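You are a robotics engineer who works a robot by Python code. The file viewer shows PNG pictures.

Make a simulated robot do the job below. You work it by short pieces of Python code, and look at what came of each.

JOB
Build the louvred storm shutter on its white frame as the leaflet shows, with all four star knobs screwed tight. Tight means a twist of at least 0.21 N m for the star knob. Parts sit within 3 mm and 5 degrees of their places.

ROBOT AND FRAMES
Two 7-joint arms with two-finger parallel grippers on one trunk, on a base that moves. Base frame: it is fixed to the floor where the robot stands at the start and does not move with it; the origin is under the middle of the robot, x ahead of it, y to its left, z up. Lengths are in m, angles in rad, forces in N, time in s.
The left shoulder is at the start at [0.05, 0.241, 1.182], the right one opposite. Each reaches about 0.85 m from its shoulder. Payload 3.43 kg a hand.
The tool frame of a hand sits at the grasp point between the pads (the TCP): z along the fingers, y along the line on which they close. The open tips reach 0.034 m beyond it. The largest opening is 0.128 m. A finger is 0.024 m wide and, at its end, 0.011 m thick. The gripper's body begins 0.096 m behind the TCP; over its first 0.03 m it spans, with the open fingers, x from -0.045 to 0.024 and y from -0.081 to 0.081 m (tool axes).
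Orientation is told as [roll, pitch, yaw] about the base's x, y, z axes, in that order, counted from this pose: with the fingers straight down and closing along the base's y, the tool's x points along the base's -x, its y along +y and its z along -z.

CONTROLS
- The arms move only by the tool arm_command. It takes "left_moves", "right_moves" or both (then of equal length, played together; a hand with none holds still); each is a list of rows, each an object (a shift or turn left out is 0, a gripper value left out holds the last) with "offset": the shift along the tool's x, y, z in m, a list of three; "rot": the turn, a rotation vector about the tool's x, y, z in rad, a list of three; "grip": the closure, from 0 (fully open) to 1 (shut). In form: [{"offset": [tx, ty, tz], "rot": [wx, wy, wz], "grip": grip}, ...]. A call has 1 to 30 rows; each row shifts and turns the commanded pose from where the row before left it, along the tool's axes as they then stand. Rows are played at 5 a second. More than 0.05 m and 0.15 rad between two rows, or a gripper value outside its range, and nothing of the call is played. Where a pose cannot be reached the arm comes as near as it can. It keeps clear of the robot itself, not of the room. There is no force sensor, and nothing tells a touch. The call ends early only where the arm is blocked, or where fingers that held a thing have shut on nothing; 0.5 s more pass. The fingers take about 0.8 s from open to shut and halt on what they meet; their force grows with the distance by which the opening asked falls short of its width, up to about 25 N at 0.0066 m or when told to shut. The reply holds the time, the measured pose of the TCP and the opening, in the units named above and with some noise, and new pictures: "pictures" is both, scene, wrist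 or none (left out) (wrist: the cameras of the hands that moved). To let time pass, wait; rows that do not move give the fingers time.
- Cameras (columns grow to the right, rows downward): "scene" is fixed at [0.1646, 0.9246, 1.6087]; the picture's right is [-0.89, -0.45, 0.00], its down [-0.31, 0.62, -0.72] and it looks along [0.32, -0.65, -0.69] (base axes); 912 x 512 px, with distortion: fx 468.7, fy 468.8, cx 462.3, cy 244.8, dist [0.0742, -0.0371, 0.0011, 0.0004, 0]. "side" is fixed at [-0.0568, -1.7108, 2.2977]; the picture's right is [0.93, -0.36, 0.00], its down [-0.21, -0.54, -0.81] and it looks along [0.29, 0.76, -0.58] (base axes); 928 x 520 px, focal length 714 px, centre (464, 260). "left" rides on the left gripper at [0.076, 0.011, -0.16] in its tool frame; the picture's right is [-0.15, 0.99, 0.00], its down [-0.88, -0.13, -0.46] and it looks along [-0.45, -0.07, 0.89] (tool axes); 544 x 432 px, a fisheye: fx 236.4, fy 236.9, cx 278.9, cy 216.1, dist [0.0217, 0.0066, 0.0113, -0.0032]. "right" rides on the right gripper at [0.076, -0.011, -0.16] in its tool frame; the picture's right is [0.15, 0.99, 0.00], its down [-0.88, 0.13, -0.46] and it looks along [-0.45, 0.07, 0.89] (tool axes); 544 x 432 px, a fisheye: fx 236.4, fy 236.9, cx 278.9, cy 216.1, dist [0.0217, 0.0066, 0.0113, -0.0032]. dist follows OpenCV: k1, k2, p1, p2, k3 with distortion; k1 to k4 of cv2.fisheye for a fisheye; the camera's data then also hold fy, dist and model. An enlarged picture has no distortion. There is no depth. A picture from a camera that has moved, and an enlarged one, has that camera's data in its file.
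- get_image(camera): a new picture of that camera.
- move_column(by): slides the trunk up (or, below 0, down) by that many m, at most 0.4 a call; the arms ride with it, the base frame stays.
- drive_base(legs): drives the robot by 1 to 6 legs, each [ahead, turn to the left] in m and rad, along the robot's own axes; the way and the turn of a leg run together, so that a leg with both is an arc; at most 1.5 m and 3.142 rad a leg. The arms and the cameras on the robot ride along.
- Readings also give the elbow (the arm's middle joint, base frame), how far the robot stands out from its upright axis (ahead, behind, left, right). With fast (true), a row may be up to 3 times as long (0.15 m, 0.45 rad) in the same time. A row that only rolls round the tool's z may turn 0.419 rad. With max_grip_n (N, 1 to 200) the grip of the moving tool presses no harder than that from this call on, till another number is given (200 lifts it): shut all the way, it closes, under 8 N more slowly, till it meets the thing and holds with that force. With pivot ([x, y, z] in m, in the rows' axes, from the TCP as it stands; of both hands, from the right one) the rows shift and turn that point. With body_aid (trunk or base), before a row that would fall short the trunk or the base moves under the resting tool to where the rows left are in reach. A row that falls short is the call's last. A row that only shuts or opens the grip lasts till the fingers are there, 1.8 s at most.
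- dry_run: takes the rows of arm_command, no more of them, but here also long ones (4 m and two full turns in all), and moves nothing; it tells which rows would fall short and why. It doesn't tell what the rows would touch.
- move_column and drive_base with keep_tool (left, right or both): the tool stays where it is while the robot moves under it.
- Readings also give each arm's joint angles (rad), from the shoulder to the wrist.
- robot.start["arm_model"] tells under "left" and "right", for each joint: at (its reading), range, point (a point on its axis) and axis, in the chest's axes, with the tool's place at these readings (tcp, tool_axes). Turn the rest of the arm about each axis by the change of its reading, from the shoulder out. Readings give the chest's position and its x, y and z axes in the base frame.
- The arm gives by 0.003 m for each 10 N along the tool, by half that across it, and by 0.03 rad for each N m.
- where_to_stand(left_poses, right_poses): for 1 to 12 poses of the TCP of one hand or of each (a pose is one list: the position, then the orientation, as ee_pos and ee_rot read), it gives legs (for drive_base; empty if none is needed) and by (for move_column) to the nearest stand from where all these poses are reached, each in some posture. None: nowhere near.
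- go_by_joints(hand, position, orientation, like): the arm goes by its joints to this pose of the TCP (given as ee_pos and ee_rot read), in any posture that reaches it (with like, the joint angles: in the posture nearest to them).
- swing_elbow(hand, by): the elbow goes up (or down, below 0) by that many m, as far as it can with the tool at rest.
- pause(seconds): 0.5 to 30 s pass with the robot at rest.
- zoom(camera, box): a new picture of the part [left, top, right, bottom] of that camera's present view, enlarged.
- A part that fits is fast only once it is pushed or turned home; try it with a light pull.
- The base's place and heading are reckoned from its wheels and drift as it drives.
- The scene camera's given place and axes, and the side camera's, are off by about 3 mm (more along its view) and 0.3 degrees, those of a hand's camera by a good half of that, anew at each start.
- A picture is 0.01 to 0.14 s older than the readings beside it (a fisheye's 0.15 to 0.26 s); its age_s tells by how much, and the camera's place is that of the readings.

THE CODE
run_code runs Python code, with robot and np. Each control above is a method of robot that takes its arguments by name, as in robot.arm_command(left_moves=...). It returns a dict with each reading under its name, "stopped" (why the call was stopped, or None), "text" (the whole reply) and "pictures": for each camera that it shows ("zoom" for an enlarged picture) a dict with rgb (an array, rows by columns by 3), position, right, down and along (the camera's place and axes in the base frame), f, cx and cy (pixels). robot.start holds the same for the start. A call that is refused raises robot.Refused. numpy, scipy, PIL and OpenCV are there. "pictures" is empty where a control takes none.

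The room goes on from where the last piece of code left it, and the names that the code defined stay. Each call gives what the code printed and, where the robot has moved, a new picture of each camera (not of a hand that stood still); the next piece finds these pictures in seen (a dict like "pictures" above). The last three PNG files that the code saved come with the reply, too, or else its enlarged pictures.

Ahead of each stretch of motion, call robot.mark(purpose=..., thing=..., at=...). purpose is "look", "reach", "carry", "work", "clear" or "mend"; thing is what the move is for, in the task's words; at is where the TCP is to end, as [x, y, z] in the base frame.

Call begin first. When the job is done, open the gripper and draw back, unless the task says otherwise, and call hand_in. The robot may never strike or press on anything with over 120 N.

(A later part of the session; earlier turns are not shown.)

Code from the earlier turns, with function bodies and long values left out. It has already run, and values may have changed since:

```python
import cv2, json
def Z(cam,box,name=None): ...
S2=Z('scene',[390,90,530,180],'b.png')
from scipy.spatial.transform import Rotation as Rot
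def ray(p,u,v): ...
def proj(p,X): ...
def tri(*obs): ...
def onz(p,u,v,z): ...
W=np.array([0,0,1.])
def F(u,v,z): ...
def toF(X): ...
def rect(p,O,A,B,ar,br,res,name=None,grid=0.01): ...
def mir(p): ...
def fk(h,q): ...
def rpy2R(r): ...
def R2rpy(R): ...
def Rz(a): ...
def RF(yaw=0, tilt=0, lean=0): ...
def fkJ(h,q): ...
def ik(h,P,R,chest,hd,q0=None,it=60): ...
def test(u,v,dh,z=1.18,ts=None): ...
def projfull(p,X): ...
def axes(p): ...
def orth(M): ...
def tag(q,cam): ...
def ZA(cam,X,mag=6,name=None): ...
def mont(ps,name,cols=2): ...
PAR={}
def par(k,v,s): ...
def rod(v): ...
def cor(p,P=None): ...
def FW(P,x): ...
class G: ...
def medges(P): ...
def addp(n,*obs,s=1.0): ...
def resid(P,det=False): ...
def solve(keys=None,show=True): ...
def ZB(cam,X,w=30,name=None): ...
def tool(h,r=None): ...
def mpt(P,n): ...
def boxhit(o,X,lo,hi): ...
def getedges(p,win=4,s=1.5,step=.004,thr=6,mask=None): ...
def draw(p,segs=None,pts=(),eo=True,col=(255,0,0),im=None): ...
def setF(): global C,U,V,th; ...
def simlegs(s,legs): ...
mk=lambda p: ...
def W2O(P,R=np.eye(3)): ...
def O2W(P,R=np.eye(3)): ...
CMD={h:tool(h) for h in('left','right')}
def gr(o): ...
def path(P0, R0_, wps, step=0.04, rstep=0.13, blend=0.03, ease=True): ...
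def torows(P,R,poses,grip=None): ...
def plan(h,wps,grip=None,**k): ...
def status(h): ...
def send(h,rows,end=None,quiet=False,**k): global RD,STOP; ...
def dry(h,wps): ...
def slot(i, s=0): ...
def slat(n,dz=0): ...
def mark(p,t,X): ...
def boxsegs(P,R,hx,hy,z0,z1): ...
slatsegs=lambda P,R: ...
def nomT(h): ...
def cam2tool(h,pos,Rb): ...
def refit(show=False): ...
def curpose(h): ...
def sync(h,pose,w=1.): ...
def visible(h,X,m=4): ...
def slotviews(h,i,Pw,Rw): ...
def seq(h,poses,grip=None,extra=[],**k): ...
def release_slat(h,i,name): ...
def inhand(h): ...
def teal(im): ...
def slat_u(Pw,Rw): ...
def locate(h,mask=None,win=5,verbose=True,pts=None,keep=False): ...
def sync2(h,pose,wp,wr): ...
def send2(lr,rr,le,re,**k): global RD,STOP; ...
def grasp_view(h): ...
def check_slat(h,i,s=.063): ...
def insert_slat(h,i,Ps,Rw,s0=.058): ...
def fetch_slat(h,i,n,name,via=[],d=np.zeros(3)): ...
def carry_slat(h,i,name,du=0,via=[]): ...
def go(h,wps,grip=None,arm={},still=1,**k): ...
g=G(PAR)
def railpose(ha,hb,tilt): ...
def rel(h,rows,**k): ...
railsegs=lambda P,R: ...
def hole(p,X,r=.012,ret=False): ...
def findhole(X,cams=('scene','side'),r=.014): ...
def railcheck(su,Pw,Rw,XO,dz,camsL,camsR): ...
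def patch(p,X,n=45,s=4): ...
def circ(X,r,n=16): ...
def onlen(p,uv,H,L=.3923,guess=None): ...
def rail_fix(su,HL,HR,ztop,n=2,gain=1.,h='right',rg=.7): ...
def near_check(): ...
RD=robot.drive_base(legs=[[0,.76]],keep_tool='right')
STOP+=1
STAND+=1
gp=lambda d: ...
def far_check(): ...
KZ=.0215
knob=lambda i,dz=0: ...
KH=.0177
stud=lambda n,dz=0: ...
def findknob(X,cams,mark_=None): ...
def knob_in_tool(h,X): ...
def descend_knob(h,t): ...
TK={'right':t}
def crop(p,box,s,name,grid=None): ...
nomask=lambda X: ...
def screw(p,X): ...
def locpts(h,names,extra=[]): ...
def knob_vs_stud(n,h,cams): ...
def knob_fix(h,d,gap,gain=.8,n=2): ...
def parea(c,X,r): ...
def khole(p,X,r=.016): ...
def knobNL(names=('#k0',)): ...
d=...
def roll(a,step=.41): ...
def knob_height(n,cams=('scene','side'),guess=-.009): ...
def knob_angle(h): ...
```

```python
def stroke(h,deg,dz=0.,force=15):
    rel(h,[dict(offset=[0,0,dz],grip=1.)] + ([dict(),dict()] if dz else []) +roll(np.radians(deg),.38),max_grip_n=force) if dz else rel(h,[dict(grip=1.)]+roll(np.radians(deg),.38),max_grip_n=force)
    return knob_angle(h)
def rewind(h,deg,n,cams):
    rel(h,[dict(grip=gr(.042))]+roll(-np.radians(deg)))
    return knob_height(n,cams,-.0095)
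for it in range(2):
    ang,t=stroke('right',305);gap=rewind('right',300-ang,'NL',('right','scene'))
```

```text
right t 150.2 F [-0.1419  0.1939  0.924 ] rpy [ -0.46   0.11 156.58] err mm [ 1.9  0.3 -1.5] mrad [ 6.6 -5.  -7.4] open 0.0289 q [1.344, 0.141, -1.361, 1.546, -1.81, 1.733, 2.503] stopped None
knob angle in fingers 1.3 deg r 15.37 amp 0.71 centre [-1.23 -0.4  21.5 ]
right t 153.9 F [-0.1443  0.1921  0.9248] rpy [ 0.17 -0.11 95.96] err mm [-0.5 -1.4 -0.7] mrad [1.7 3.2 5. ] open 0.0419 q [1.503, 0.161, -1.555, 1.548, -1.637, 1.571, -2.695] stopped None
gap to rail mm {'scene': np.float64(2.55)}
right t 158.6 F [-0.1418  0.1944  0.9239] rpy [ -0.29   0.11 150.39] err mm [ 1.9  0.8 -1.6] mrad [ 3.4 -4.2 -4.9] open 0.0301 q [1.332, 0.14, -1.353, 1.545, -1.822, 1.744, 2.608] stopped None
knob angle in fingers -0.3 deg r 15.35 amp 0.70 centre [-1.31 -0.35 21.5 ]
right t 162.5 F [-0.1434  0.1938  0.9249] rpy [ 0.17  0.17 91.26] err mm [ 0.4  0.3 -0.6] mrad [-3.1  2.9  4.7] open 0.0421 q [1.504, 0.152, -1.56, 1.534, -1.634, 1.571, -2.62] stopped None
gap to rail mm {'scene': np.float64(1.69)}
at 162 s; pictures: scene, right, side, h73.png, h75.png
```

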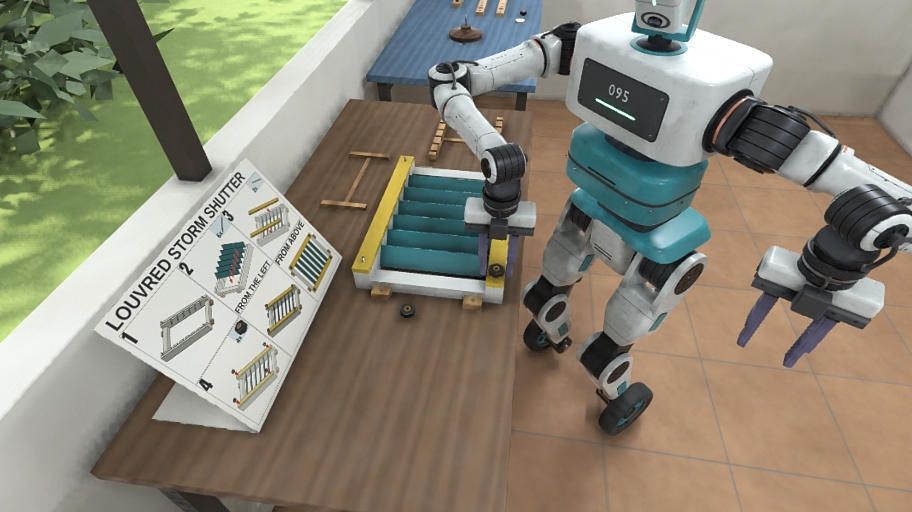

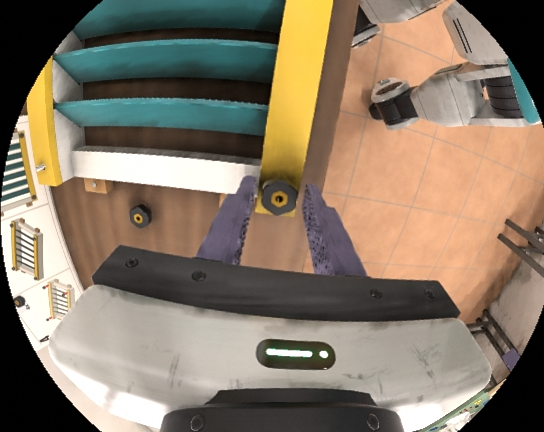

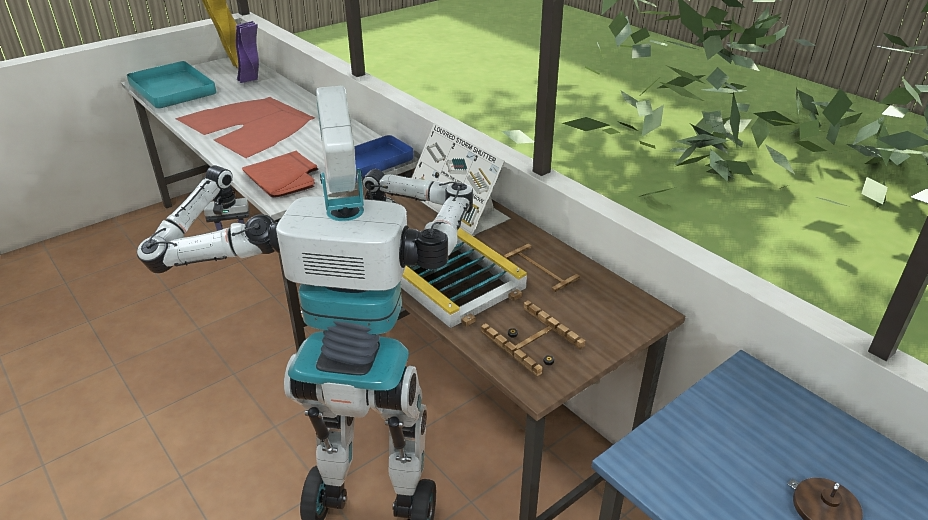

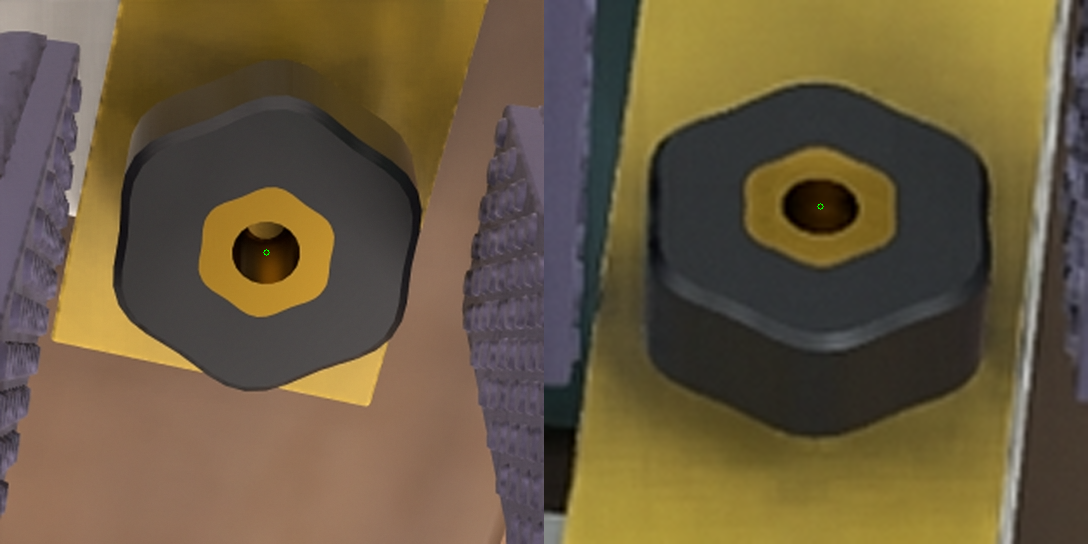

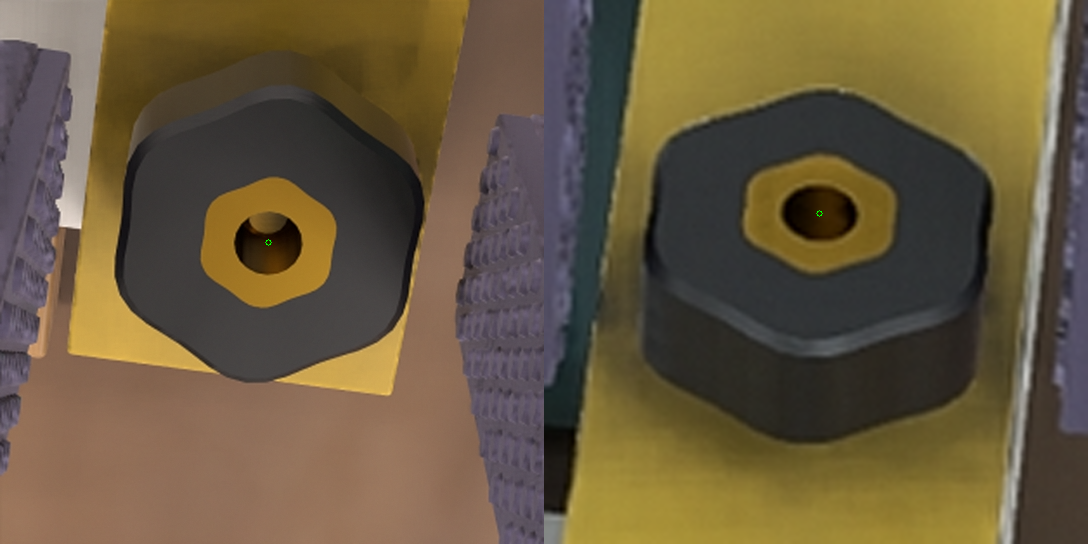

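```python
ang,t=stroke('right',300);gap=rewind('right',300-ang,'NL',('right','scene'))
ang,t=stroke('right',180);knob_height('NL',('right','scene'),-.011)
```

```text
right t 166.7 F [-0.1442  0.1953  0.9228] rpy [ -0.4   -0.11 150.68] err mm [-0.4  1.7 -2.7] mrad [ 7.1 -1.6 -5.5] open 0.0281 q [1.328, 0.134, -1.347, 1.545, -1.826, 1.745, 2.608] stopped None
knob angle in fingers -6.5 deg r 15.29 amp 0.71 centre [ 2.11 -0.4  21.5 ]
right t 170.5 F [-0.1431  0.1929  0.924 ] rpy [ 0.11 -0.06 97.56] err mm [ 0.7 -0.7 -1.5] mrad [0.7 2.1 1.4] open 0.0418 q [1.506, 0.159, -1.56, 1.546, -1.634, 1.566, -2.723] stopped None
gap to rail mm {'scene': np.float64(0.86)}
right t 174.1 F [-0.1434  0.195   0.9236] rpy [ -0.34   0.46 -83.32] err mm [ 0.4  1.4 -1.9] mrad [  7.2   7.  -14. ] open 0.0284 q [1.433, 0.155, -1.471, 1.543, -1.709, 1.635, 0.419] stopped None
knob angle in fingers 5.7 deg r 15.26 amp 0.72 centre [ 0.71 -0.38 21.5 ]
gap to rail mm {'scene': np.float64(0.52)}
at 174 s; pictures: scene, right, side, h77.png, h78.png
```

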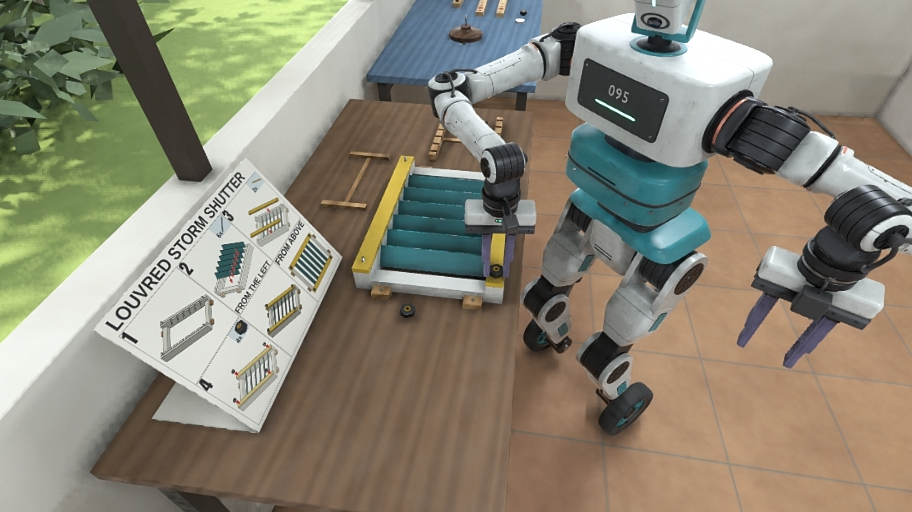

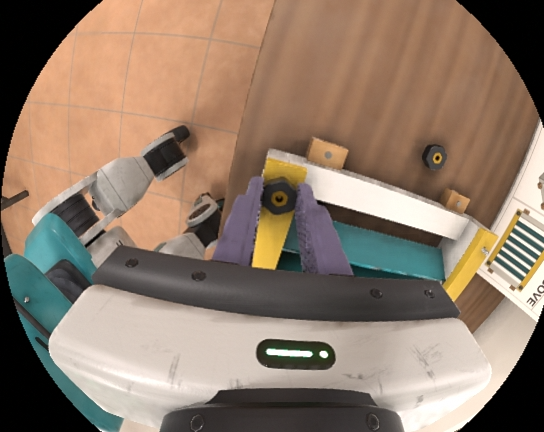

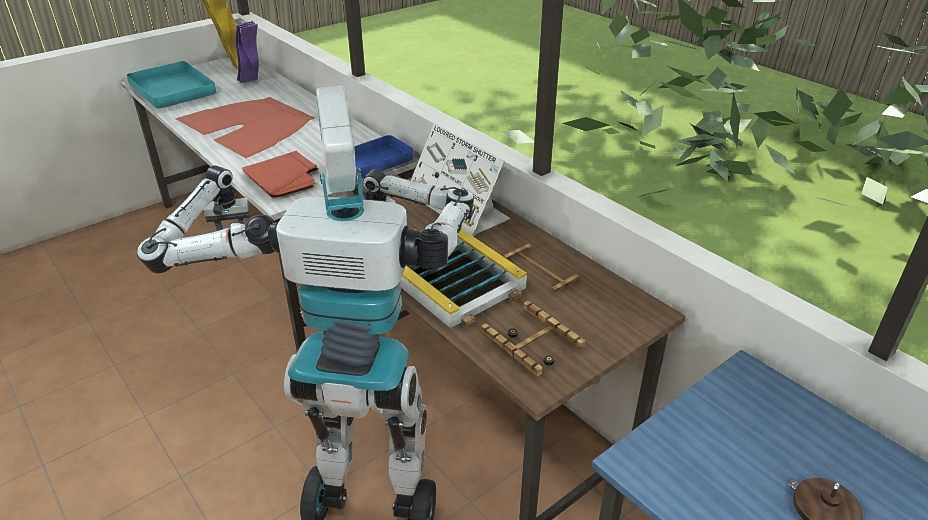

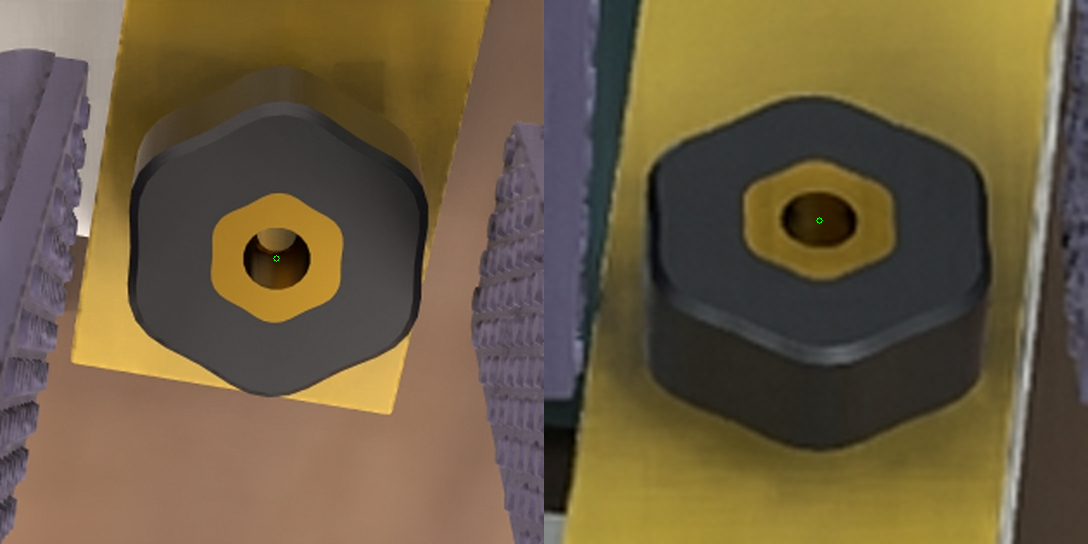

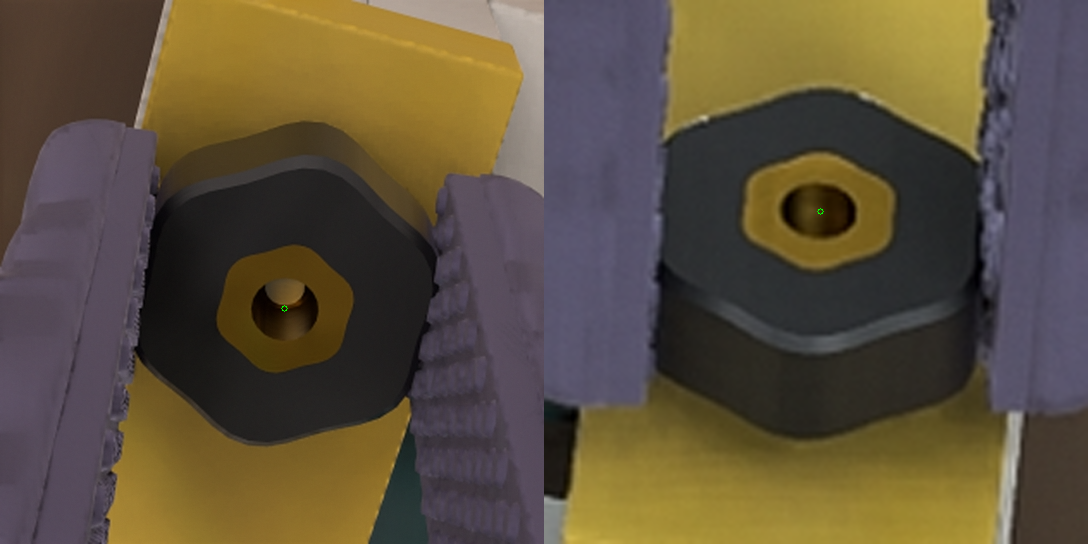

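```python
def give(h):
    P,R=tool(h);Pw,Rw=inhand(h);Rc=O2W(*CMD[h])[1]
    return (Rot.from_matrix(R.T@CMD[h][1]).as_rotvec()[2]+Rot.from_matrix(Rw.T@Rc).as_rotvec()[2])*500
def nudge(h,deg,step=.2,**k):
    n=int(np.ceil(np.radians(deg)/step));rel(h,[dict(rot=[0,0,np.radians(deg)/n])]*n,**k);a,t=knob_angle(h);gv=give(h);print('   give mrad %.1f'%gv);return a,gv
for it in range(3):
    ang,gv=nudge('right',45)
    if ang<-10 or gv>6: break
knob_height('NL',('right','scene'),-.011)
```

```text
right t 175.3 F [-0.143   0.1948  0.9234] rpy [  -0.23    0.52 -127.95] err mm [ 0.8  1.2 -2.1] mrad [ 9.6 -2.3 -7.6] open 0.0284 q [1.412, 0.152, -1.447, 1.545, -1.738, 1.658, 1.201] stopped None
knob angle in fingers 5.7 deg r 15.22 amp 0.75 centre [ 0.67 -0.36 21.5 ]
   give mrad -7.4
right t 176.8 F [-0.1453  0.1942  0.9246] rpy [  -0.46   -0.11 -172.47] err mm [-1.5  0.6 -0.9] mrad [7.7 3.1 0.8] open 0.0296 q [1.363, 0.145, -1.389, 1.548, -1.784, 1.707, 1.97] stopped None
knob angle in fingers -4.4 deg r 15.24 amp 0.68 centre [ 3.09 -0.36 21.5 ]
   give mrad 1.5
right t 178.4 F [-0.1437  0.1939  0.925 ] rpy [ -0.4   -0.34 142.43] err mm [ 0.1  0.4 -0.5] mrad [ 9.2  0.5 -1. ] open 0.0296 q [1.328, 0.138, -1.342, 1.548, -1.824, 1.745, 2.749] stopped None
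knob angle in fingers 11.3 deg r 15.11 amp 0.70 centre [ 2.82 -0.46 21.5 ]
   give mrad -2.3
gap to rail mm {}
at 178 s; pictures: scene, right, side, h81.png
```

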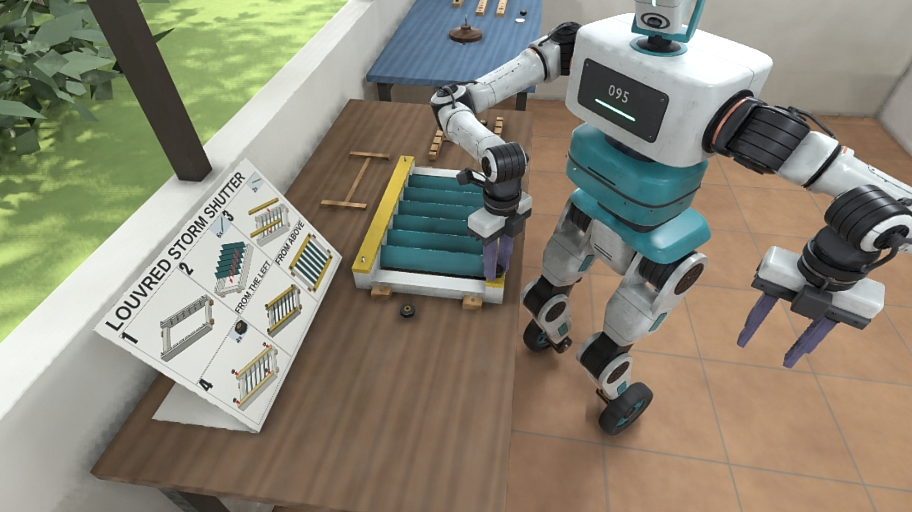

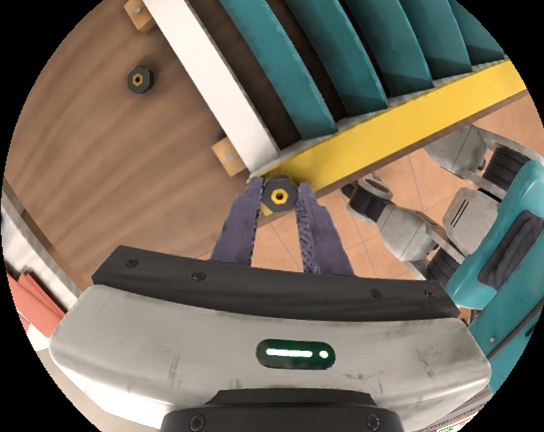

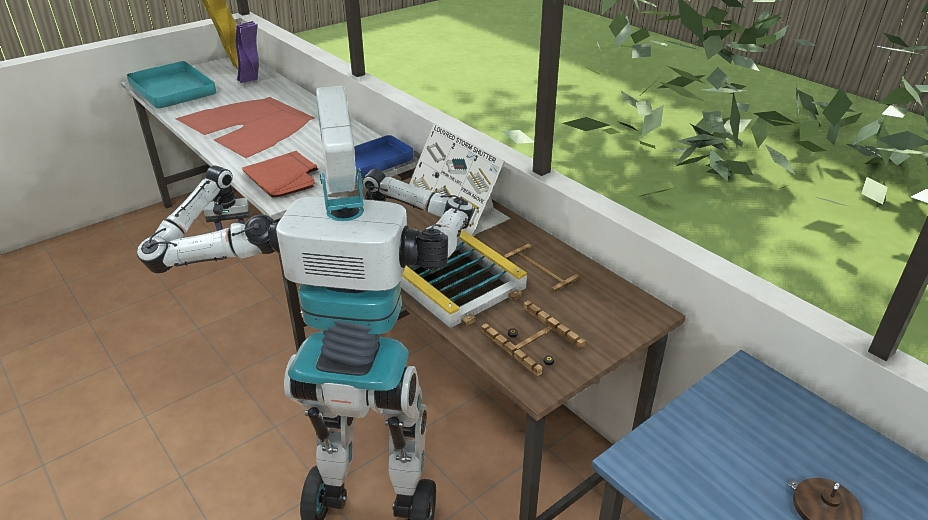

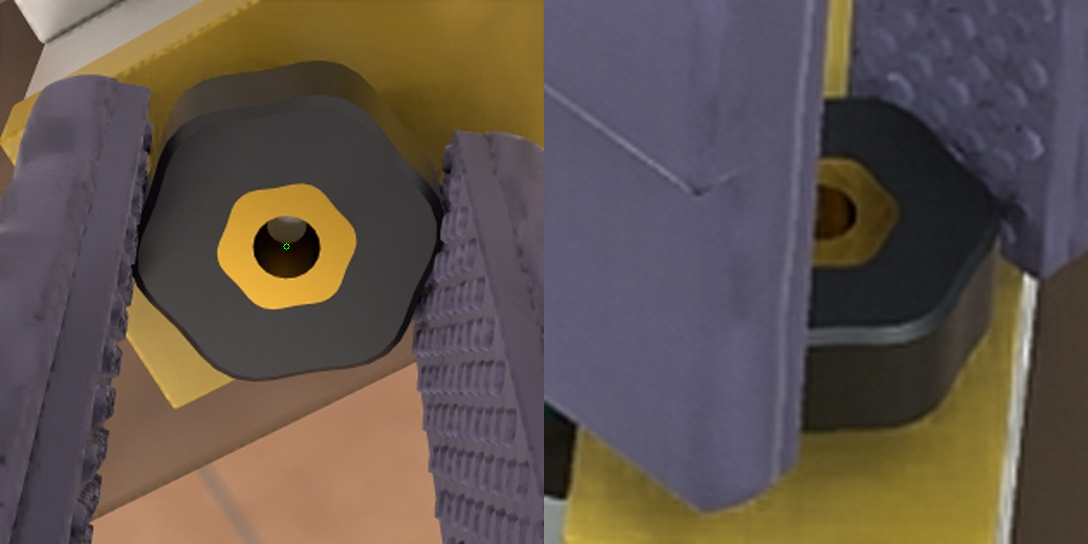

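```python
rel('right',[dict(grip=gr(.042))]+roll(-np.radians(288.7))+[dict()])
ang,t=knob_angle('right');knob_height('NL',('right','scene'),-.011)
rel('right',[dict(offset=[t[0]*.7,(t[1]+.0004)*.7,0]),dict(grip=1.)],max_grip_n=200)
a0,t=knob_angle('right');print('give',give('right'))
for it in range(3):
    ang,gv=nudge('right',12,.07)
knob_height('NL',('right','scene'),-.011)
```

```text
right t 182.2 F [-0.1431  0.193   0.9241] rpy [-0.23 -0.06 71.09] err mm [ 0.6 -0.5 -1.4] mrad [-0.3 -4.1 -1.6] open 0.0417 q [1.501, 0.154, -1.553, 1.541, -1.642, 1.576, -2.262] stopped None
knob angle in fingers 0.2 deg r 15.14 amp 0.68 centre [ 0.66 -0.44 21.5 ]
gap to rail mm {'scene': np.float64(0.3)}
right t 183.5 F [-0.1428  0.1926  0.9242] rpy [ 0.29  0.11 71.09] err mm [ 1.2 -0.5 -1.3] mrad [-0.3  5.4 -1.6] open 0.029 q [1.499, 0.157, -1.55, 1.541, -1.637, 1.576, -2.267] stopped None
knob angle in fingers 0.4 deg r 15.14 amp 0.68 centre [ 0.22 -0.39 21.5 ]
give -1.3399156155433005
right t 184.5 F [-0.1437  0.1911  0.9249] rpy [ 0.23  0.   59.8 ] err mm [ 0.2 -2.  -0.6] mrad [ 2.   3.5 10.9] open 0.0281 q [1.497, 0.159, -1.548, 1.548, -1.642, 1.578, -2.063] stopped None
knob angle in fingers -7.4 deg r 15.12 amp 0.69 centre [-0.56 -0.38 21.5 ]
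   give mrad 11.1
right t 185.3 F [-0.1457  0.1913  0.9242] rpy [ 0.11 -0.06 48.23] err mm [-1.8 -1.8 -1.3] mrad [ 2.1  0.8 18.3] open 0.0281 q [1.494, 0.159, -1.545, 1.55, -1.648, 1.58, -1.859] stopped None
knob angle in fingers -9.2 deg r 15.19 amp 0.73 centre [-0.76 -0.38 21.5 ]
   give mrad 18.1
right t 186.2 F [-0.1458  0.1919  0.9239] rpy [ 0.17  0.17 35.97] err mm [-1.9 -1.2 -1.6] mrad [ 0.7  4.2 13.7] open 0.0295 q [1.491, 0.157, -1.541, 1.545, -1.648, 1.583, -1.649] stopped None
knob angle in fingers -18.9 deg r 15.52 amp 0.64 centre [-0.45 -0.5  21.5 ]
   give mrad 13.7
gap to rail mm {}
at 186 s; pictures: scene, right, side, h82.png, h86.png
```

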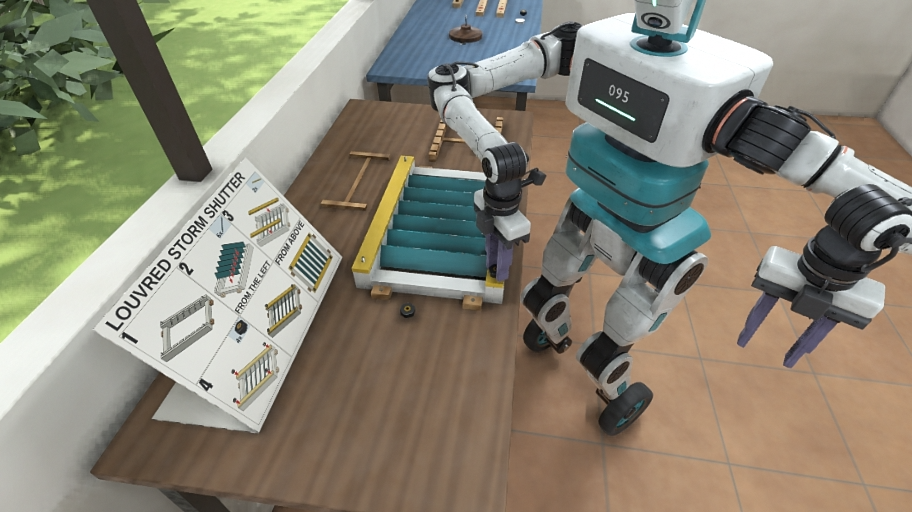

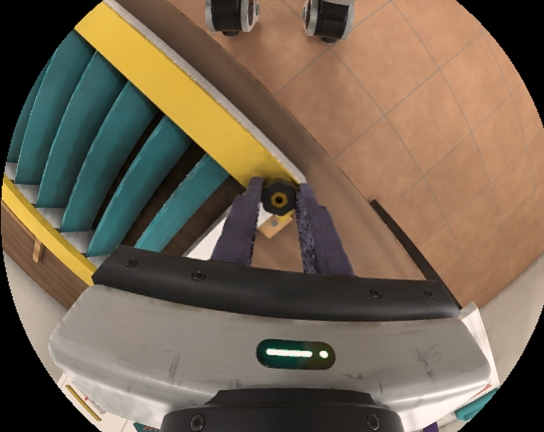

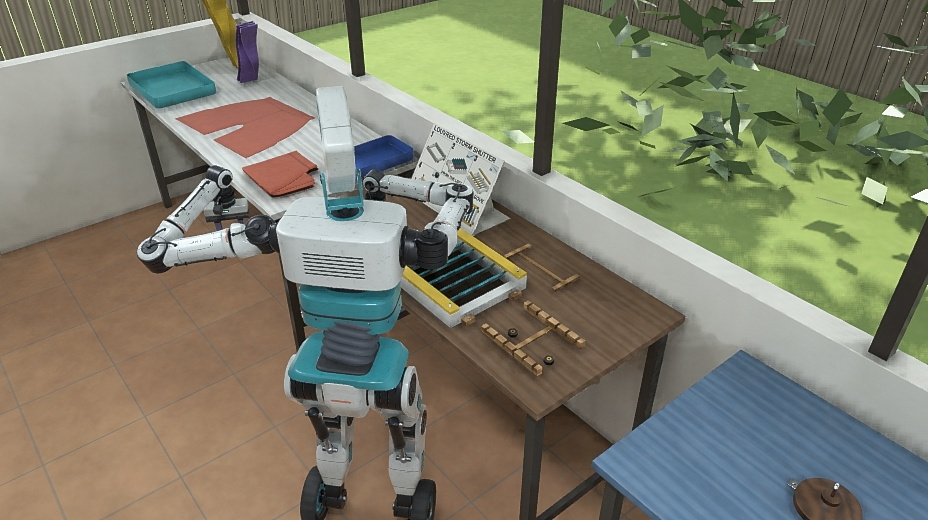

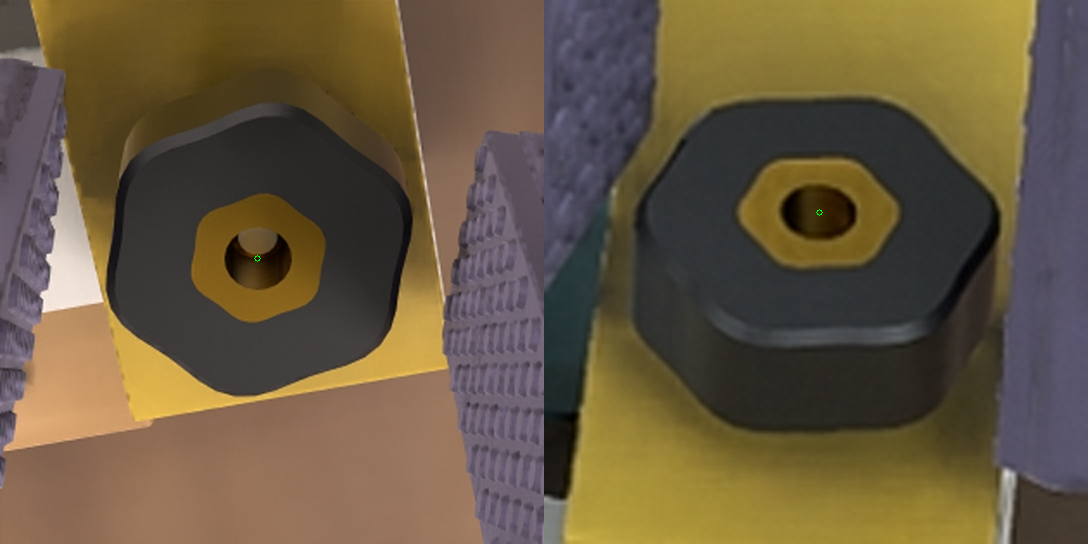

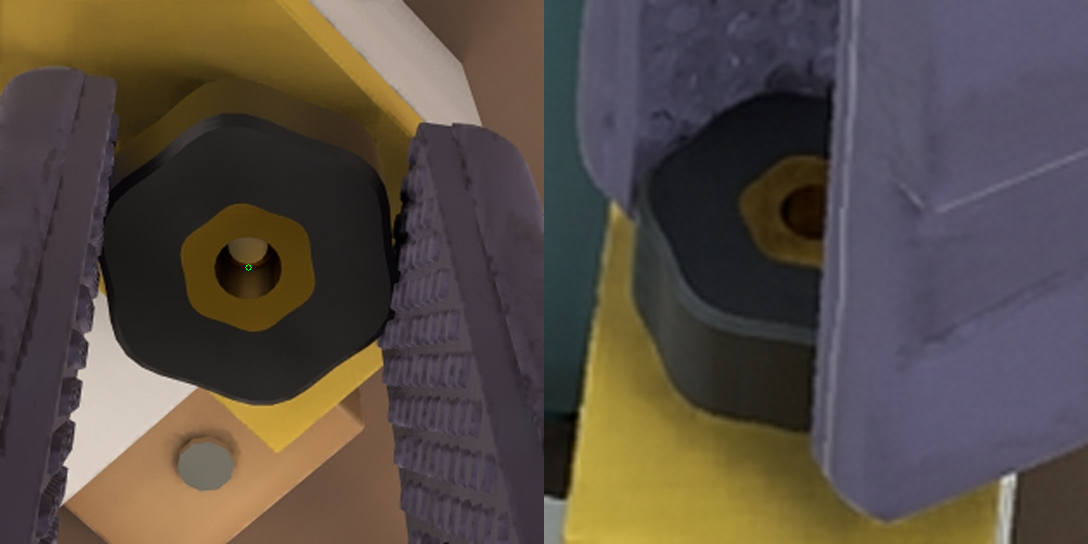

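```python
P_,R_=O2W(*CMD['right']);mark('clear','first star knob',P_+W*.06)
send('right',[dict(grip=gr(.046))],quiet=True)
go('right',[(P_+W*.06,R_)],still=0,step=.025)
knob_height('NL',('scene',),-.011)
mark('reach','second star knob',knob(2))
RD=robot.drive_base(legs=[[0,-.74]]);STOP+=1
d0=PAR[('stand',STAND)].copy();STAND+=1;par(('stand',STAND),d0,[.02,.02,.03])
for h in CMD: CMD[h]=tool(h);inhand(h);status(h)
print(RD['robot x, y, heading'])
items=[('right','#k2'),('right','#k3'),('right','studNR'),('right','#scNR'),('left','#scNL'),('left','cbNL')]
qs=[ZB(h,W2O(mpt(PAR,n))[0],22) for h,n in items]
mont([draw(q,[],[mpt(PAR,n)]) for q,(h,n) in zip(qs,items)],'h%d.png'%STOP,3)
```

```text
right t 188.3 F [-0.143   0.1914  0.9843] rpy [ 0.29  0.17 34.88] err mm [ 0.9 -1.7 -1.2] mrad [ 2.3  5.3 -5.3] open 0.0467 q [1.583, 0.154, -1.466, 1.536, -1.559, 1.676, -1.632] stopped None
gap to rail mm {'scene': np.float64(0.31)}
left t 190.8 F [-0.1986  0.3256  1.0098] rpy [-0.06 -0.29 20.04] err mm [0. 0. 0.] mrad [0. 0. 0.] open 0.0521 q [2.138, 1.925, -1.758, 2.299, 1.663, -1.955, 0.789] stopped None
right t 190.8 F [-0.0164 -0.1069  0.984 ] rpy [ 0.06  0.11 -8.95] err mm [0. 0. 0.] mrad [0. 0. 0.] open 0.0467 q [1.583, 0.154, -1.466, 1.536, -1.559, 1.676, -1.632] stopped None
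[0.2057, -0.0962, 0.289]
at 191 s; pictures: scene, right, left, side, h88.png, h89.png
```

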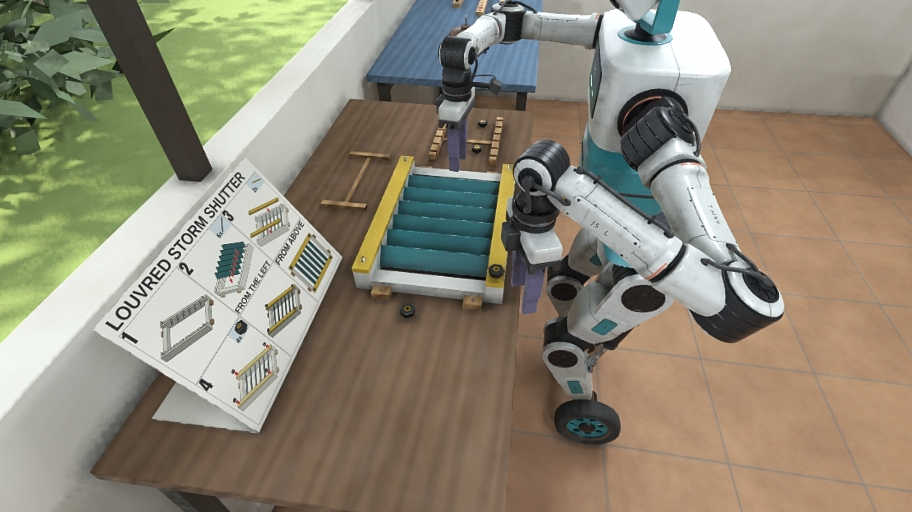

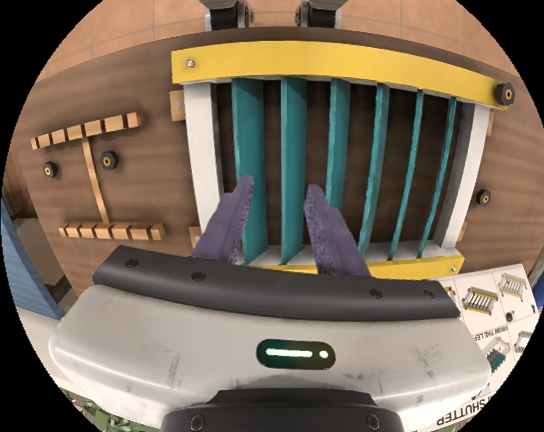

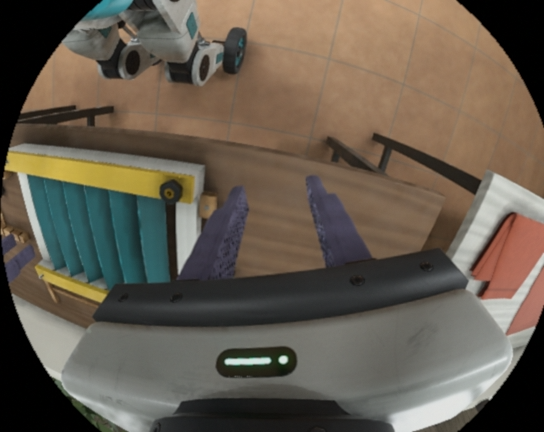

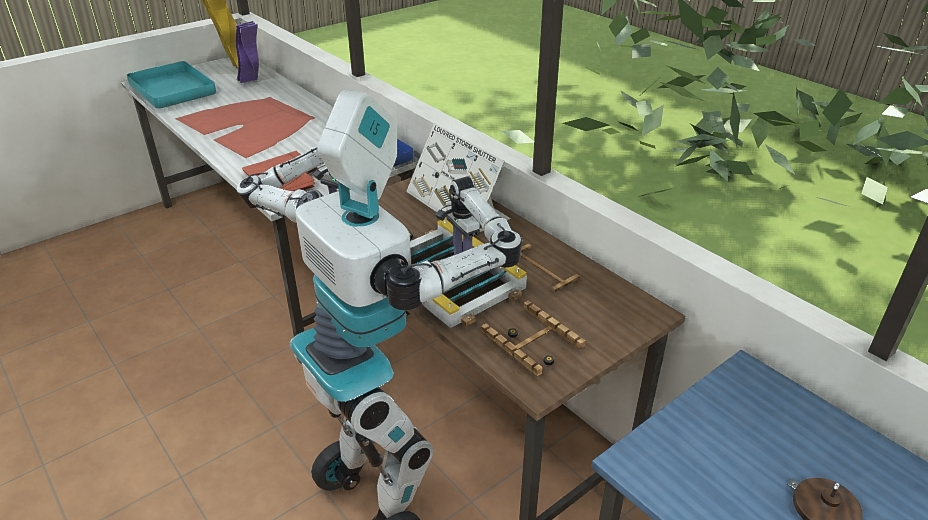

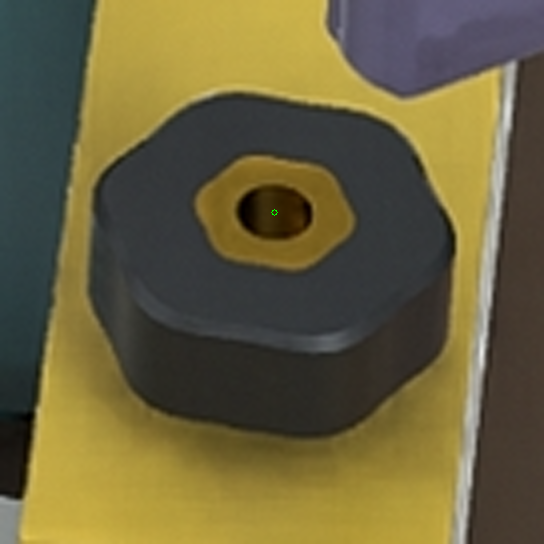

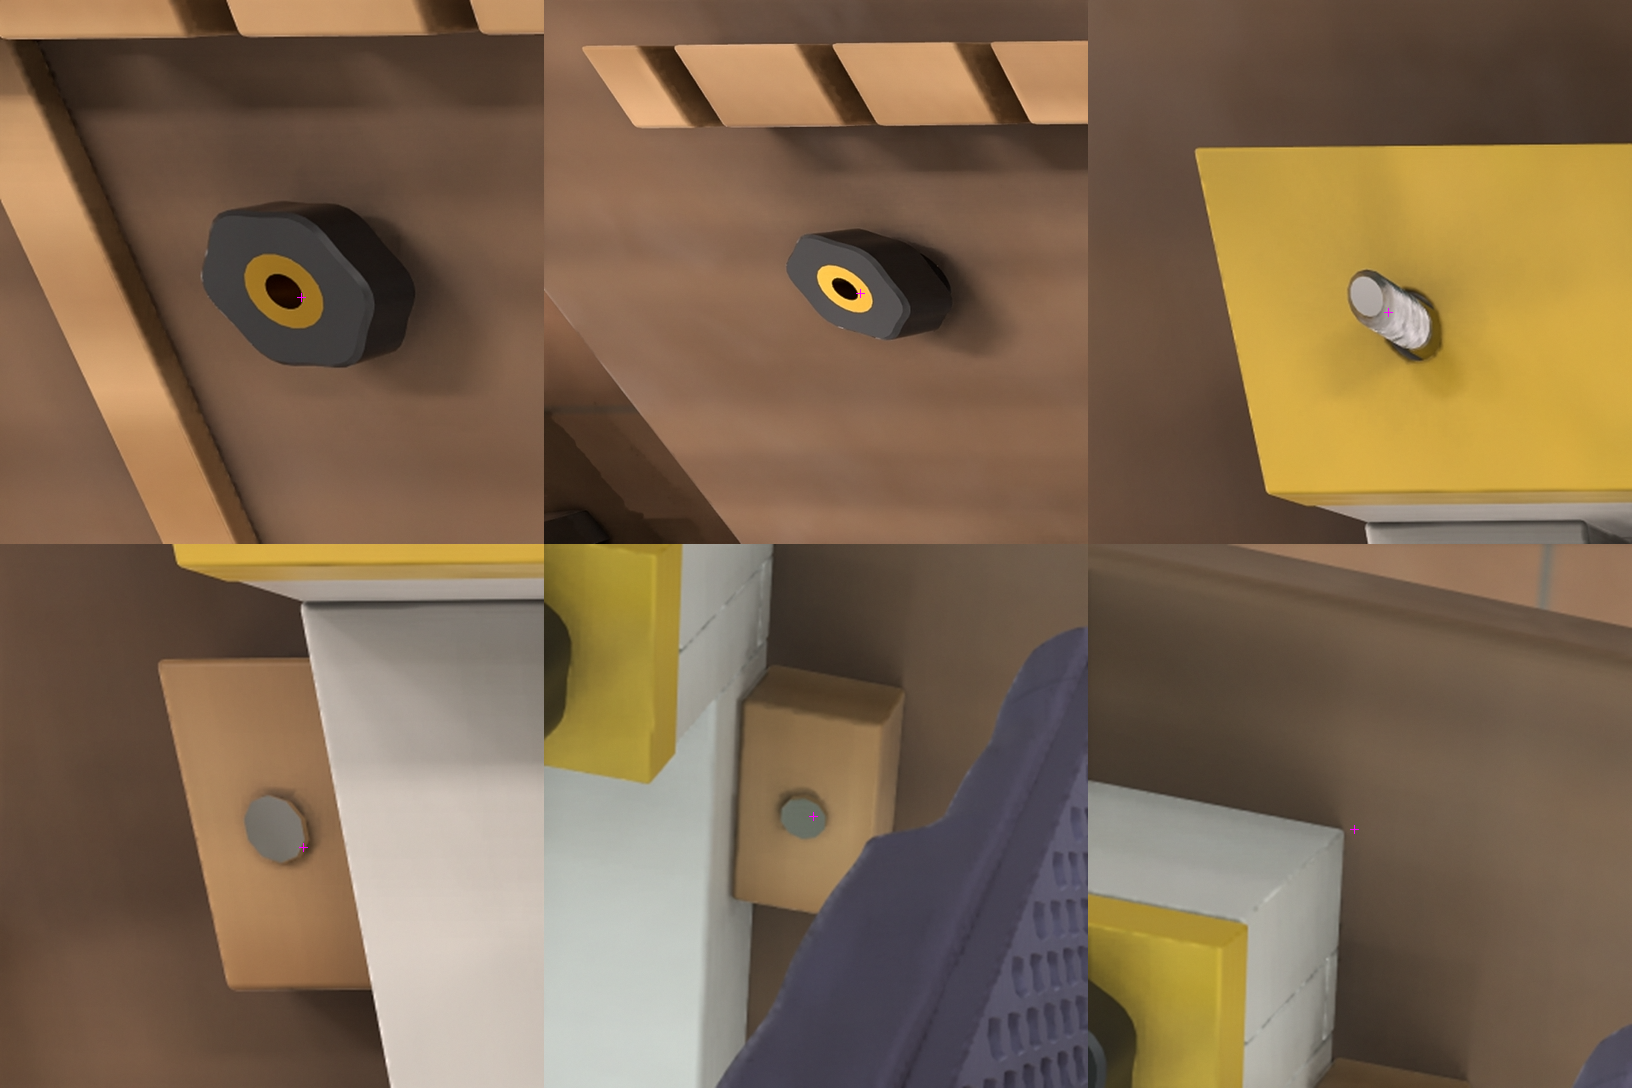

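```python
for q,(h,n),uv in zip(qs,items,[(283.5,291),(300.5,288.5),(279,296.5),(275,284.5),(259,273.5),(256,287)]): addp(n,(q,*uv),s=2)
solve([('stand',STAND),('right',STOP),('left',STOP),'#scNR']);print([(r*2).round(1) for r in resid(PAR,True)[-6:]],toF(PAR['#scNR']))
print('rack bar',toF(onz(cor(S2),500,302,g.z0)))
for h in CMD: sync2(h,curpose(h),.6,.5)
KH=.018
go('right',[(knob(2,.1),RF(-31)),(knob(2,.022),RF(-31))],gr(.0435),step=.035)
t,Pw,Rw=knob_in_tool('right',PAR['#k2'])
```

```text
('stand', 3) [-0.7 -0.8 -4. ] +- [1.1 1.1 2.2]
('right', 89) [ 0.   0.3  0.9 -0.3  0.7  0.9] +- [1.  1.1 0.8 1.9 1.6 1.8]
('left', 89) [ 0.1 -0.6 -0.3  0.5  0.   0.2] +- [1.  1.  1.2 1.9 1.9 1.9]
#scNR [ 572.9 -101.9  839.2] +- [0.2 0.3 0.4]
rms 0.3285764968246905
[array([-0.5, -0.7]), array([ 0.4, -0.5]), array([-0.7,  0.1]), array([1. , 0.7]), array([-0. ,  0.4]), array([ 0.1, -0.7])] [-0.0998 -0.2329  0.8392]
rack bar [-0.001  -0.4142  0.8207]
right t 193.5 F [-0.0367 -0.3691  0.88  ] rpy [  0.17   0.06 -30.66] err mm [-1.6  0.4 -1.8] mrad [ 3.1 -0.7  5.9] open 0.0434 q [1.374, 0.96, -1.543, 1.939, -1.724, 1.485, -1.649] stopped None
knob in tool mm [ 1.9414  0.4321 40.5876] vs model [-0.107   1.2245  0.    ] ['right']
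at 194 s; pictures: scene, right, side, h90.png
```

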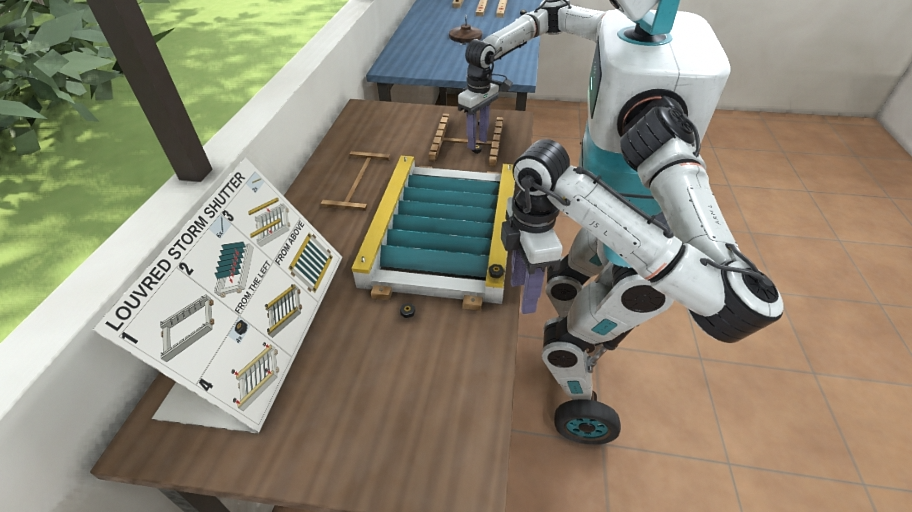

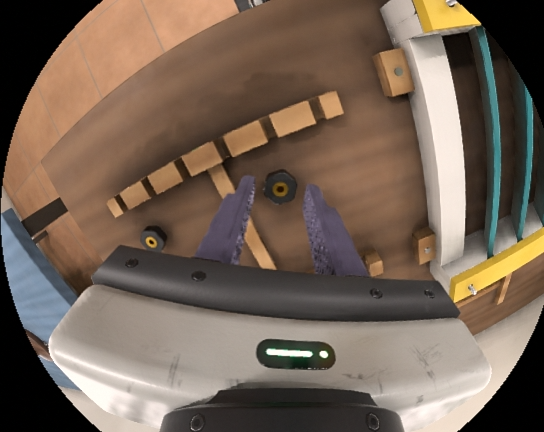

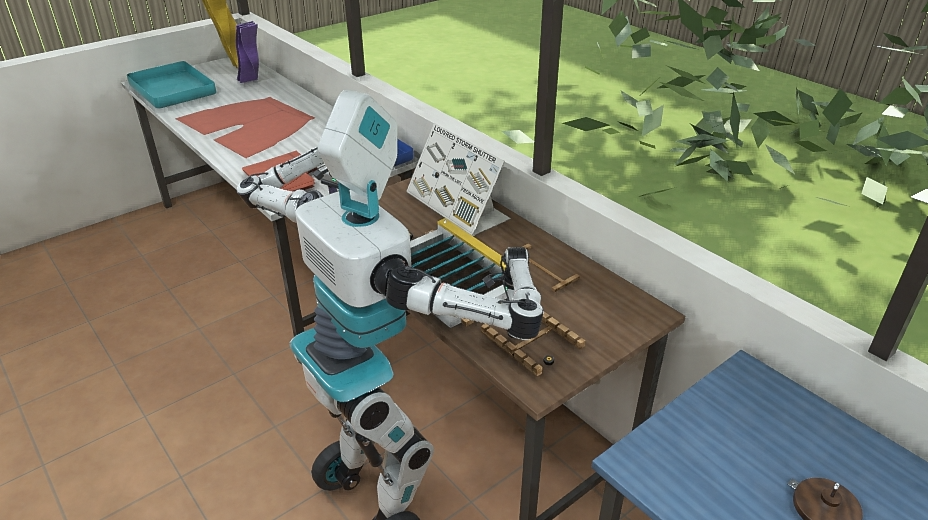

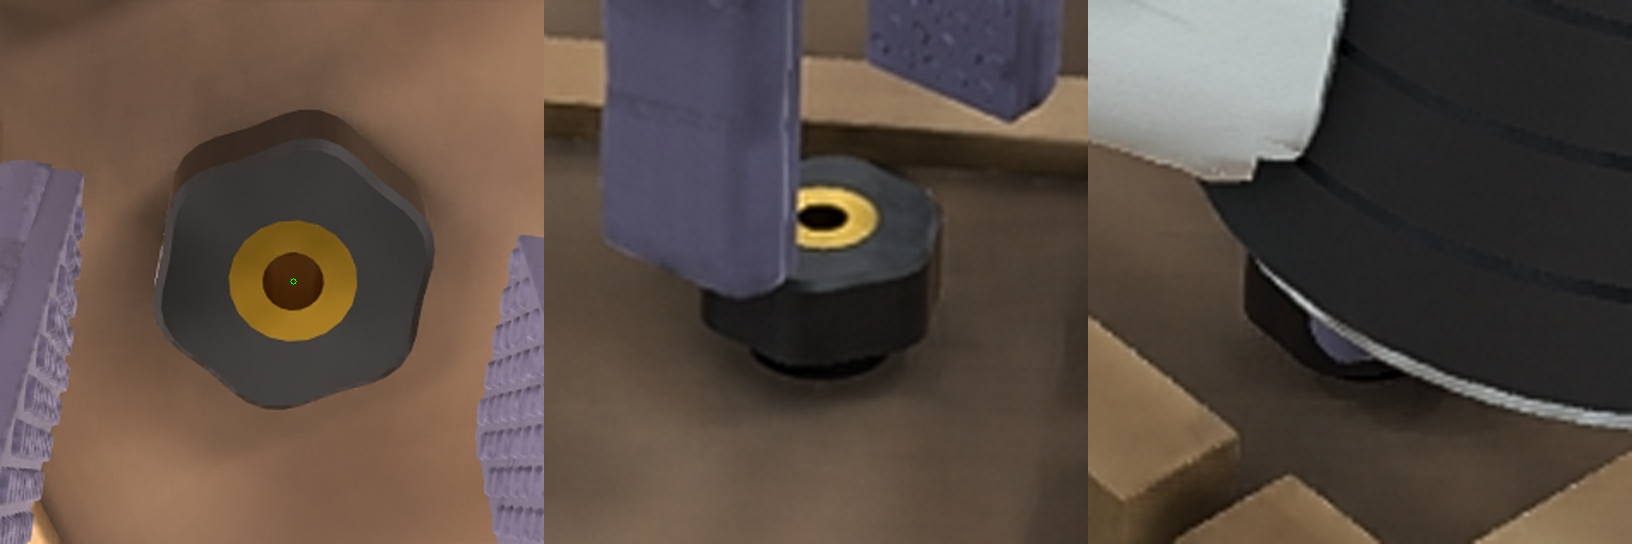

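```python
par('#scFR',F(.0998,-.2329,.839),.001);par('#scFL',F(.0998,.2329,.839),.001)
def knob_in_tool(h,X,refs):
    Pw,Rw=locpts(h,refs);o=findknob(X,(h,'scene','side'))
    K=onz(*o[h],X[2]);t=Rw.T@(K-Pw);print('knob in tool mm',t*1000,'vs model',(toF(K)-toF(X))*1000,list(o));return t,Pw,Rw
def grip_knob(h,i,refs):
    k='#k%d'%i
    t,Pw,Rw=knob_in_tool(h,PAR[k],[k]+refs);descend_knob(h,t)
    t,Pw,Rw=knob_in_tool(h,PAR[k],[k]+refs)
    rel(h,([dict(offset=[t[0]*.6,t[1]*.5,0])] if abs(t[0])>.0007 else [])+[dict(grip=1.)])
    t,Pw,Rw=knob_in_tool(h,PAR[k],refs);TK[h]=t;sync2(h,(Pw,Rw),.8,.5)
grip_knob('right',2,['#k3','#scNR','#scFR'])
```

```text
locpts ['#k2', '#k3', '#scFR'] [-1.   0.6 -1.2  0.1 -0.8 -1.4] [ 0.9  1.1 -1.  -0.  -0.2 -1.6]
knob in tool mm [ 1.4638  0.5175 41.8944] vs model [-0.117  -0.0179  0.    ] ['right']
right t 194.8 F [-0.0347 -0.3687  0.8594] rpy [  0.23   0.   -30.66] err mm [ 1.3 -0.3 -2. ] mrad [ 3.4 -2.   5.9] open 0.0434 q [1.337, 0.948, -1.56, 1.923, -1.763, 1.449, -1.648] stopped None
locpts ['#k2', '#scFR'] [-1.2 -0.3 -0.8  0.1  0.1 -1.7] [-0.4  0.8  0.5 -1.2]
knob in tool mm [-0.4277 -1.2418 21.5514] vs model [-0.1048  0.0495  0.    ] ['right']
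right t 195.9 F [-0.0348 -0.3683  0.8605] rpy [  0.17   0.06 -30.66] err mm [ 1.2  0.  -0.9] mrad [ 3.1 -0.7  5.9] open 0.0289 q [1.339, 0.948, -1.559, 1.923, -1.761, 1.45, -1.648] stopped None
locpts ['#scFR'] [-0.1 -1.9  0.5  0.1 -0.  -0.1] [-0.  -0.1]
knob in tool mm [ 0.1646 -0.4264 21.41  ] vs model [-0.4372  1.0372  0.    ] ['right']
at 196 s; pictures: scene, right, side, h90.png, h91.png, h92.png
```

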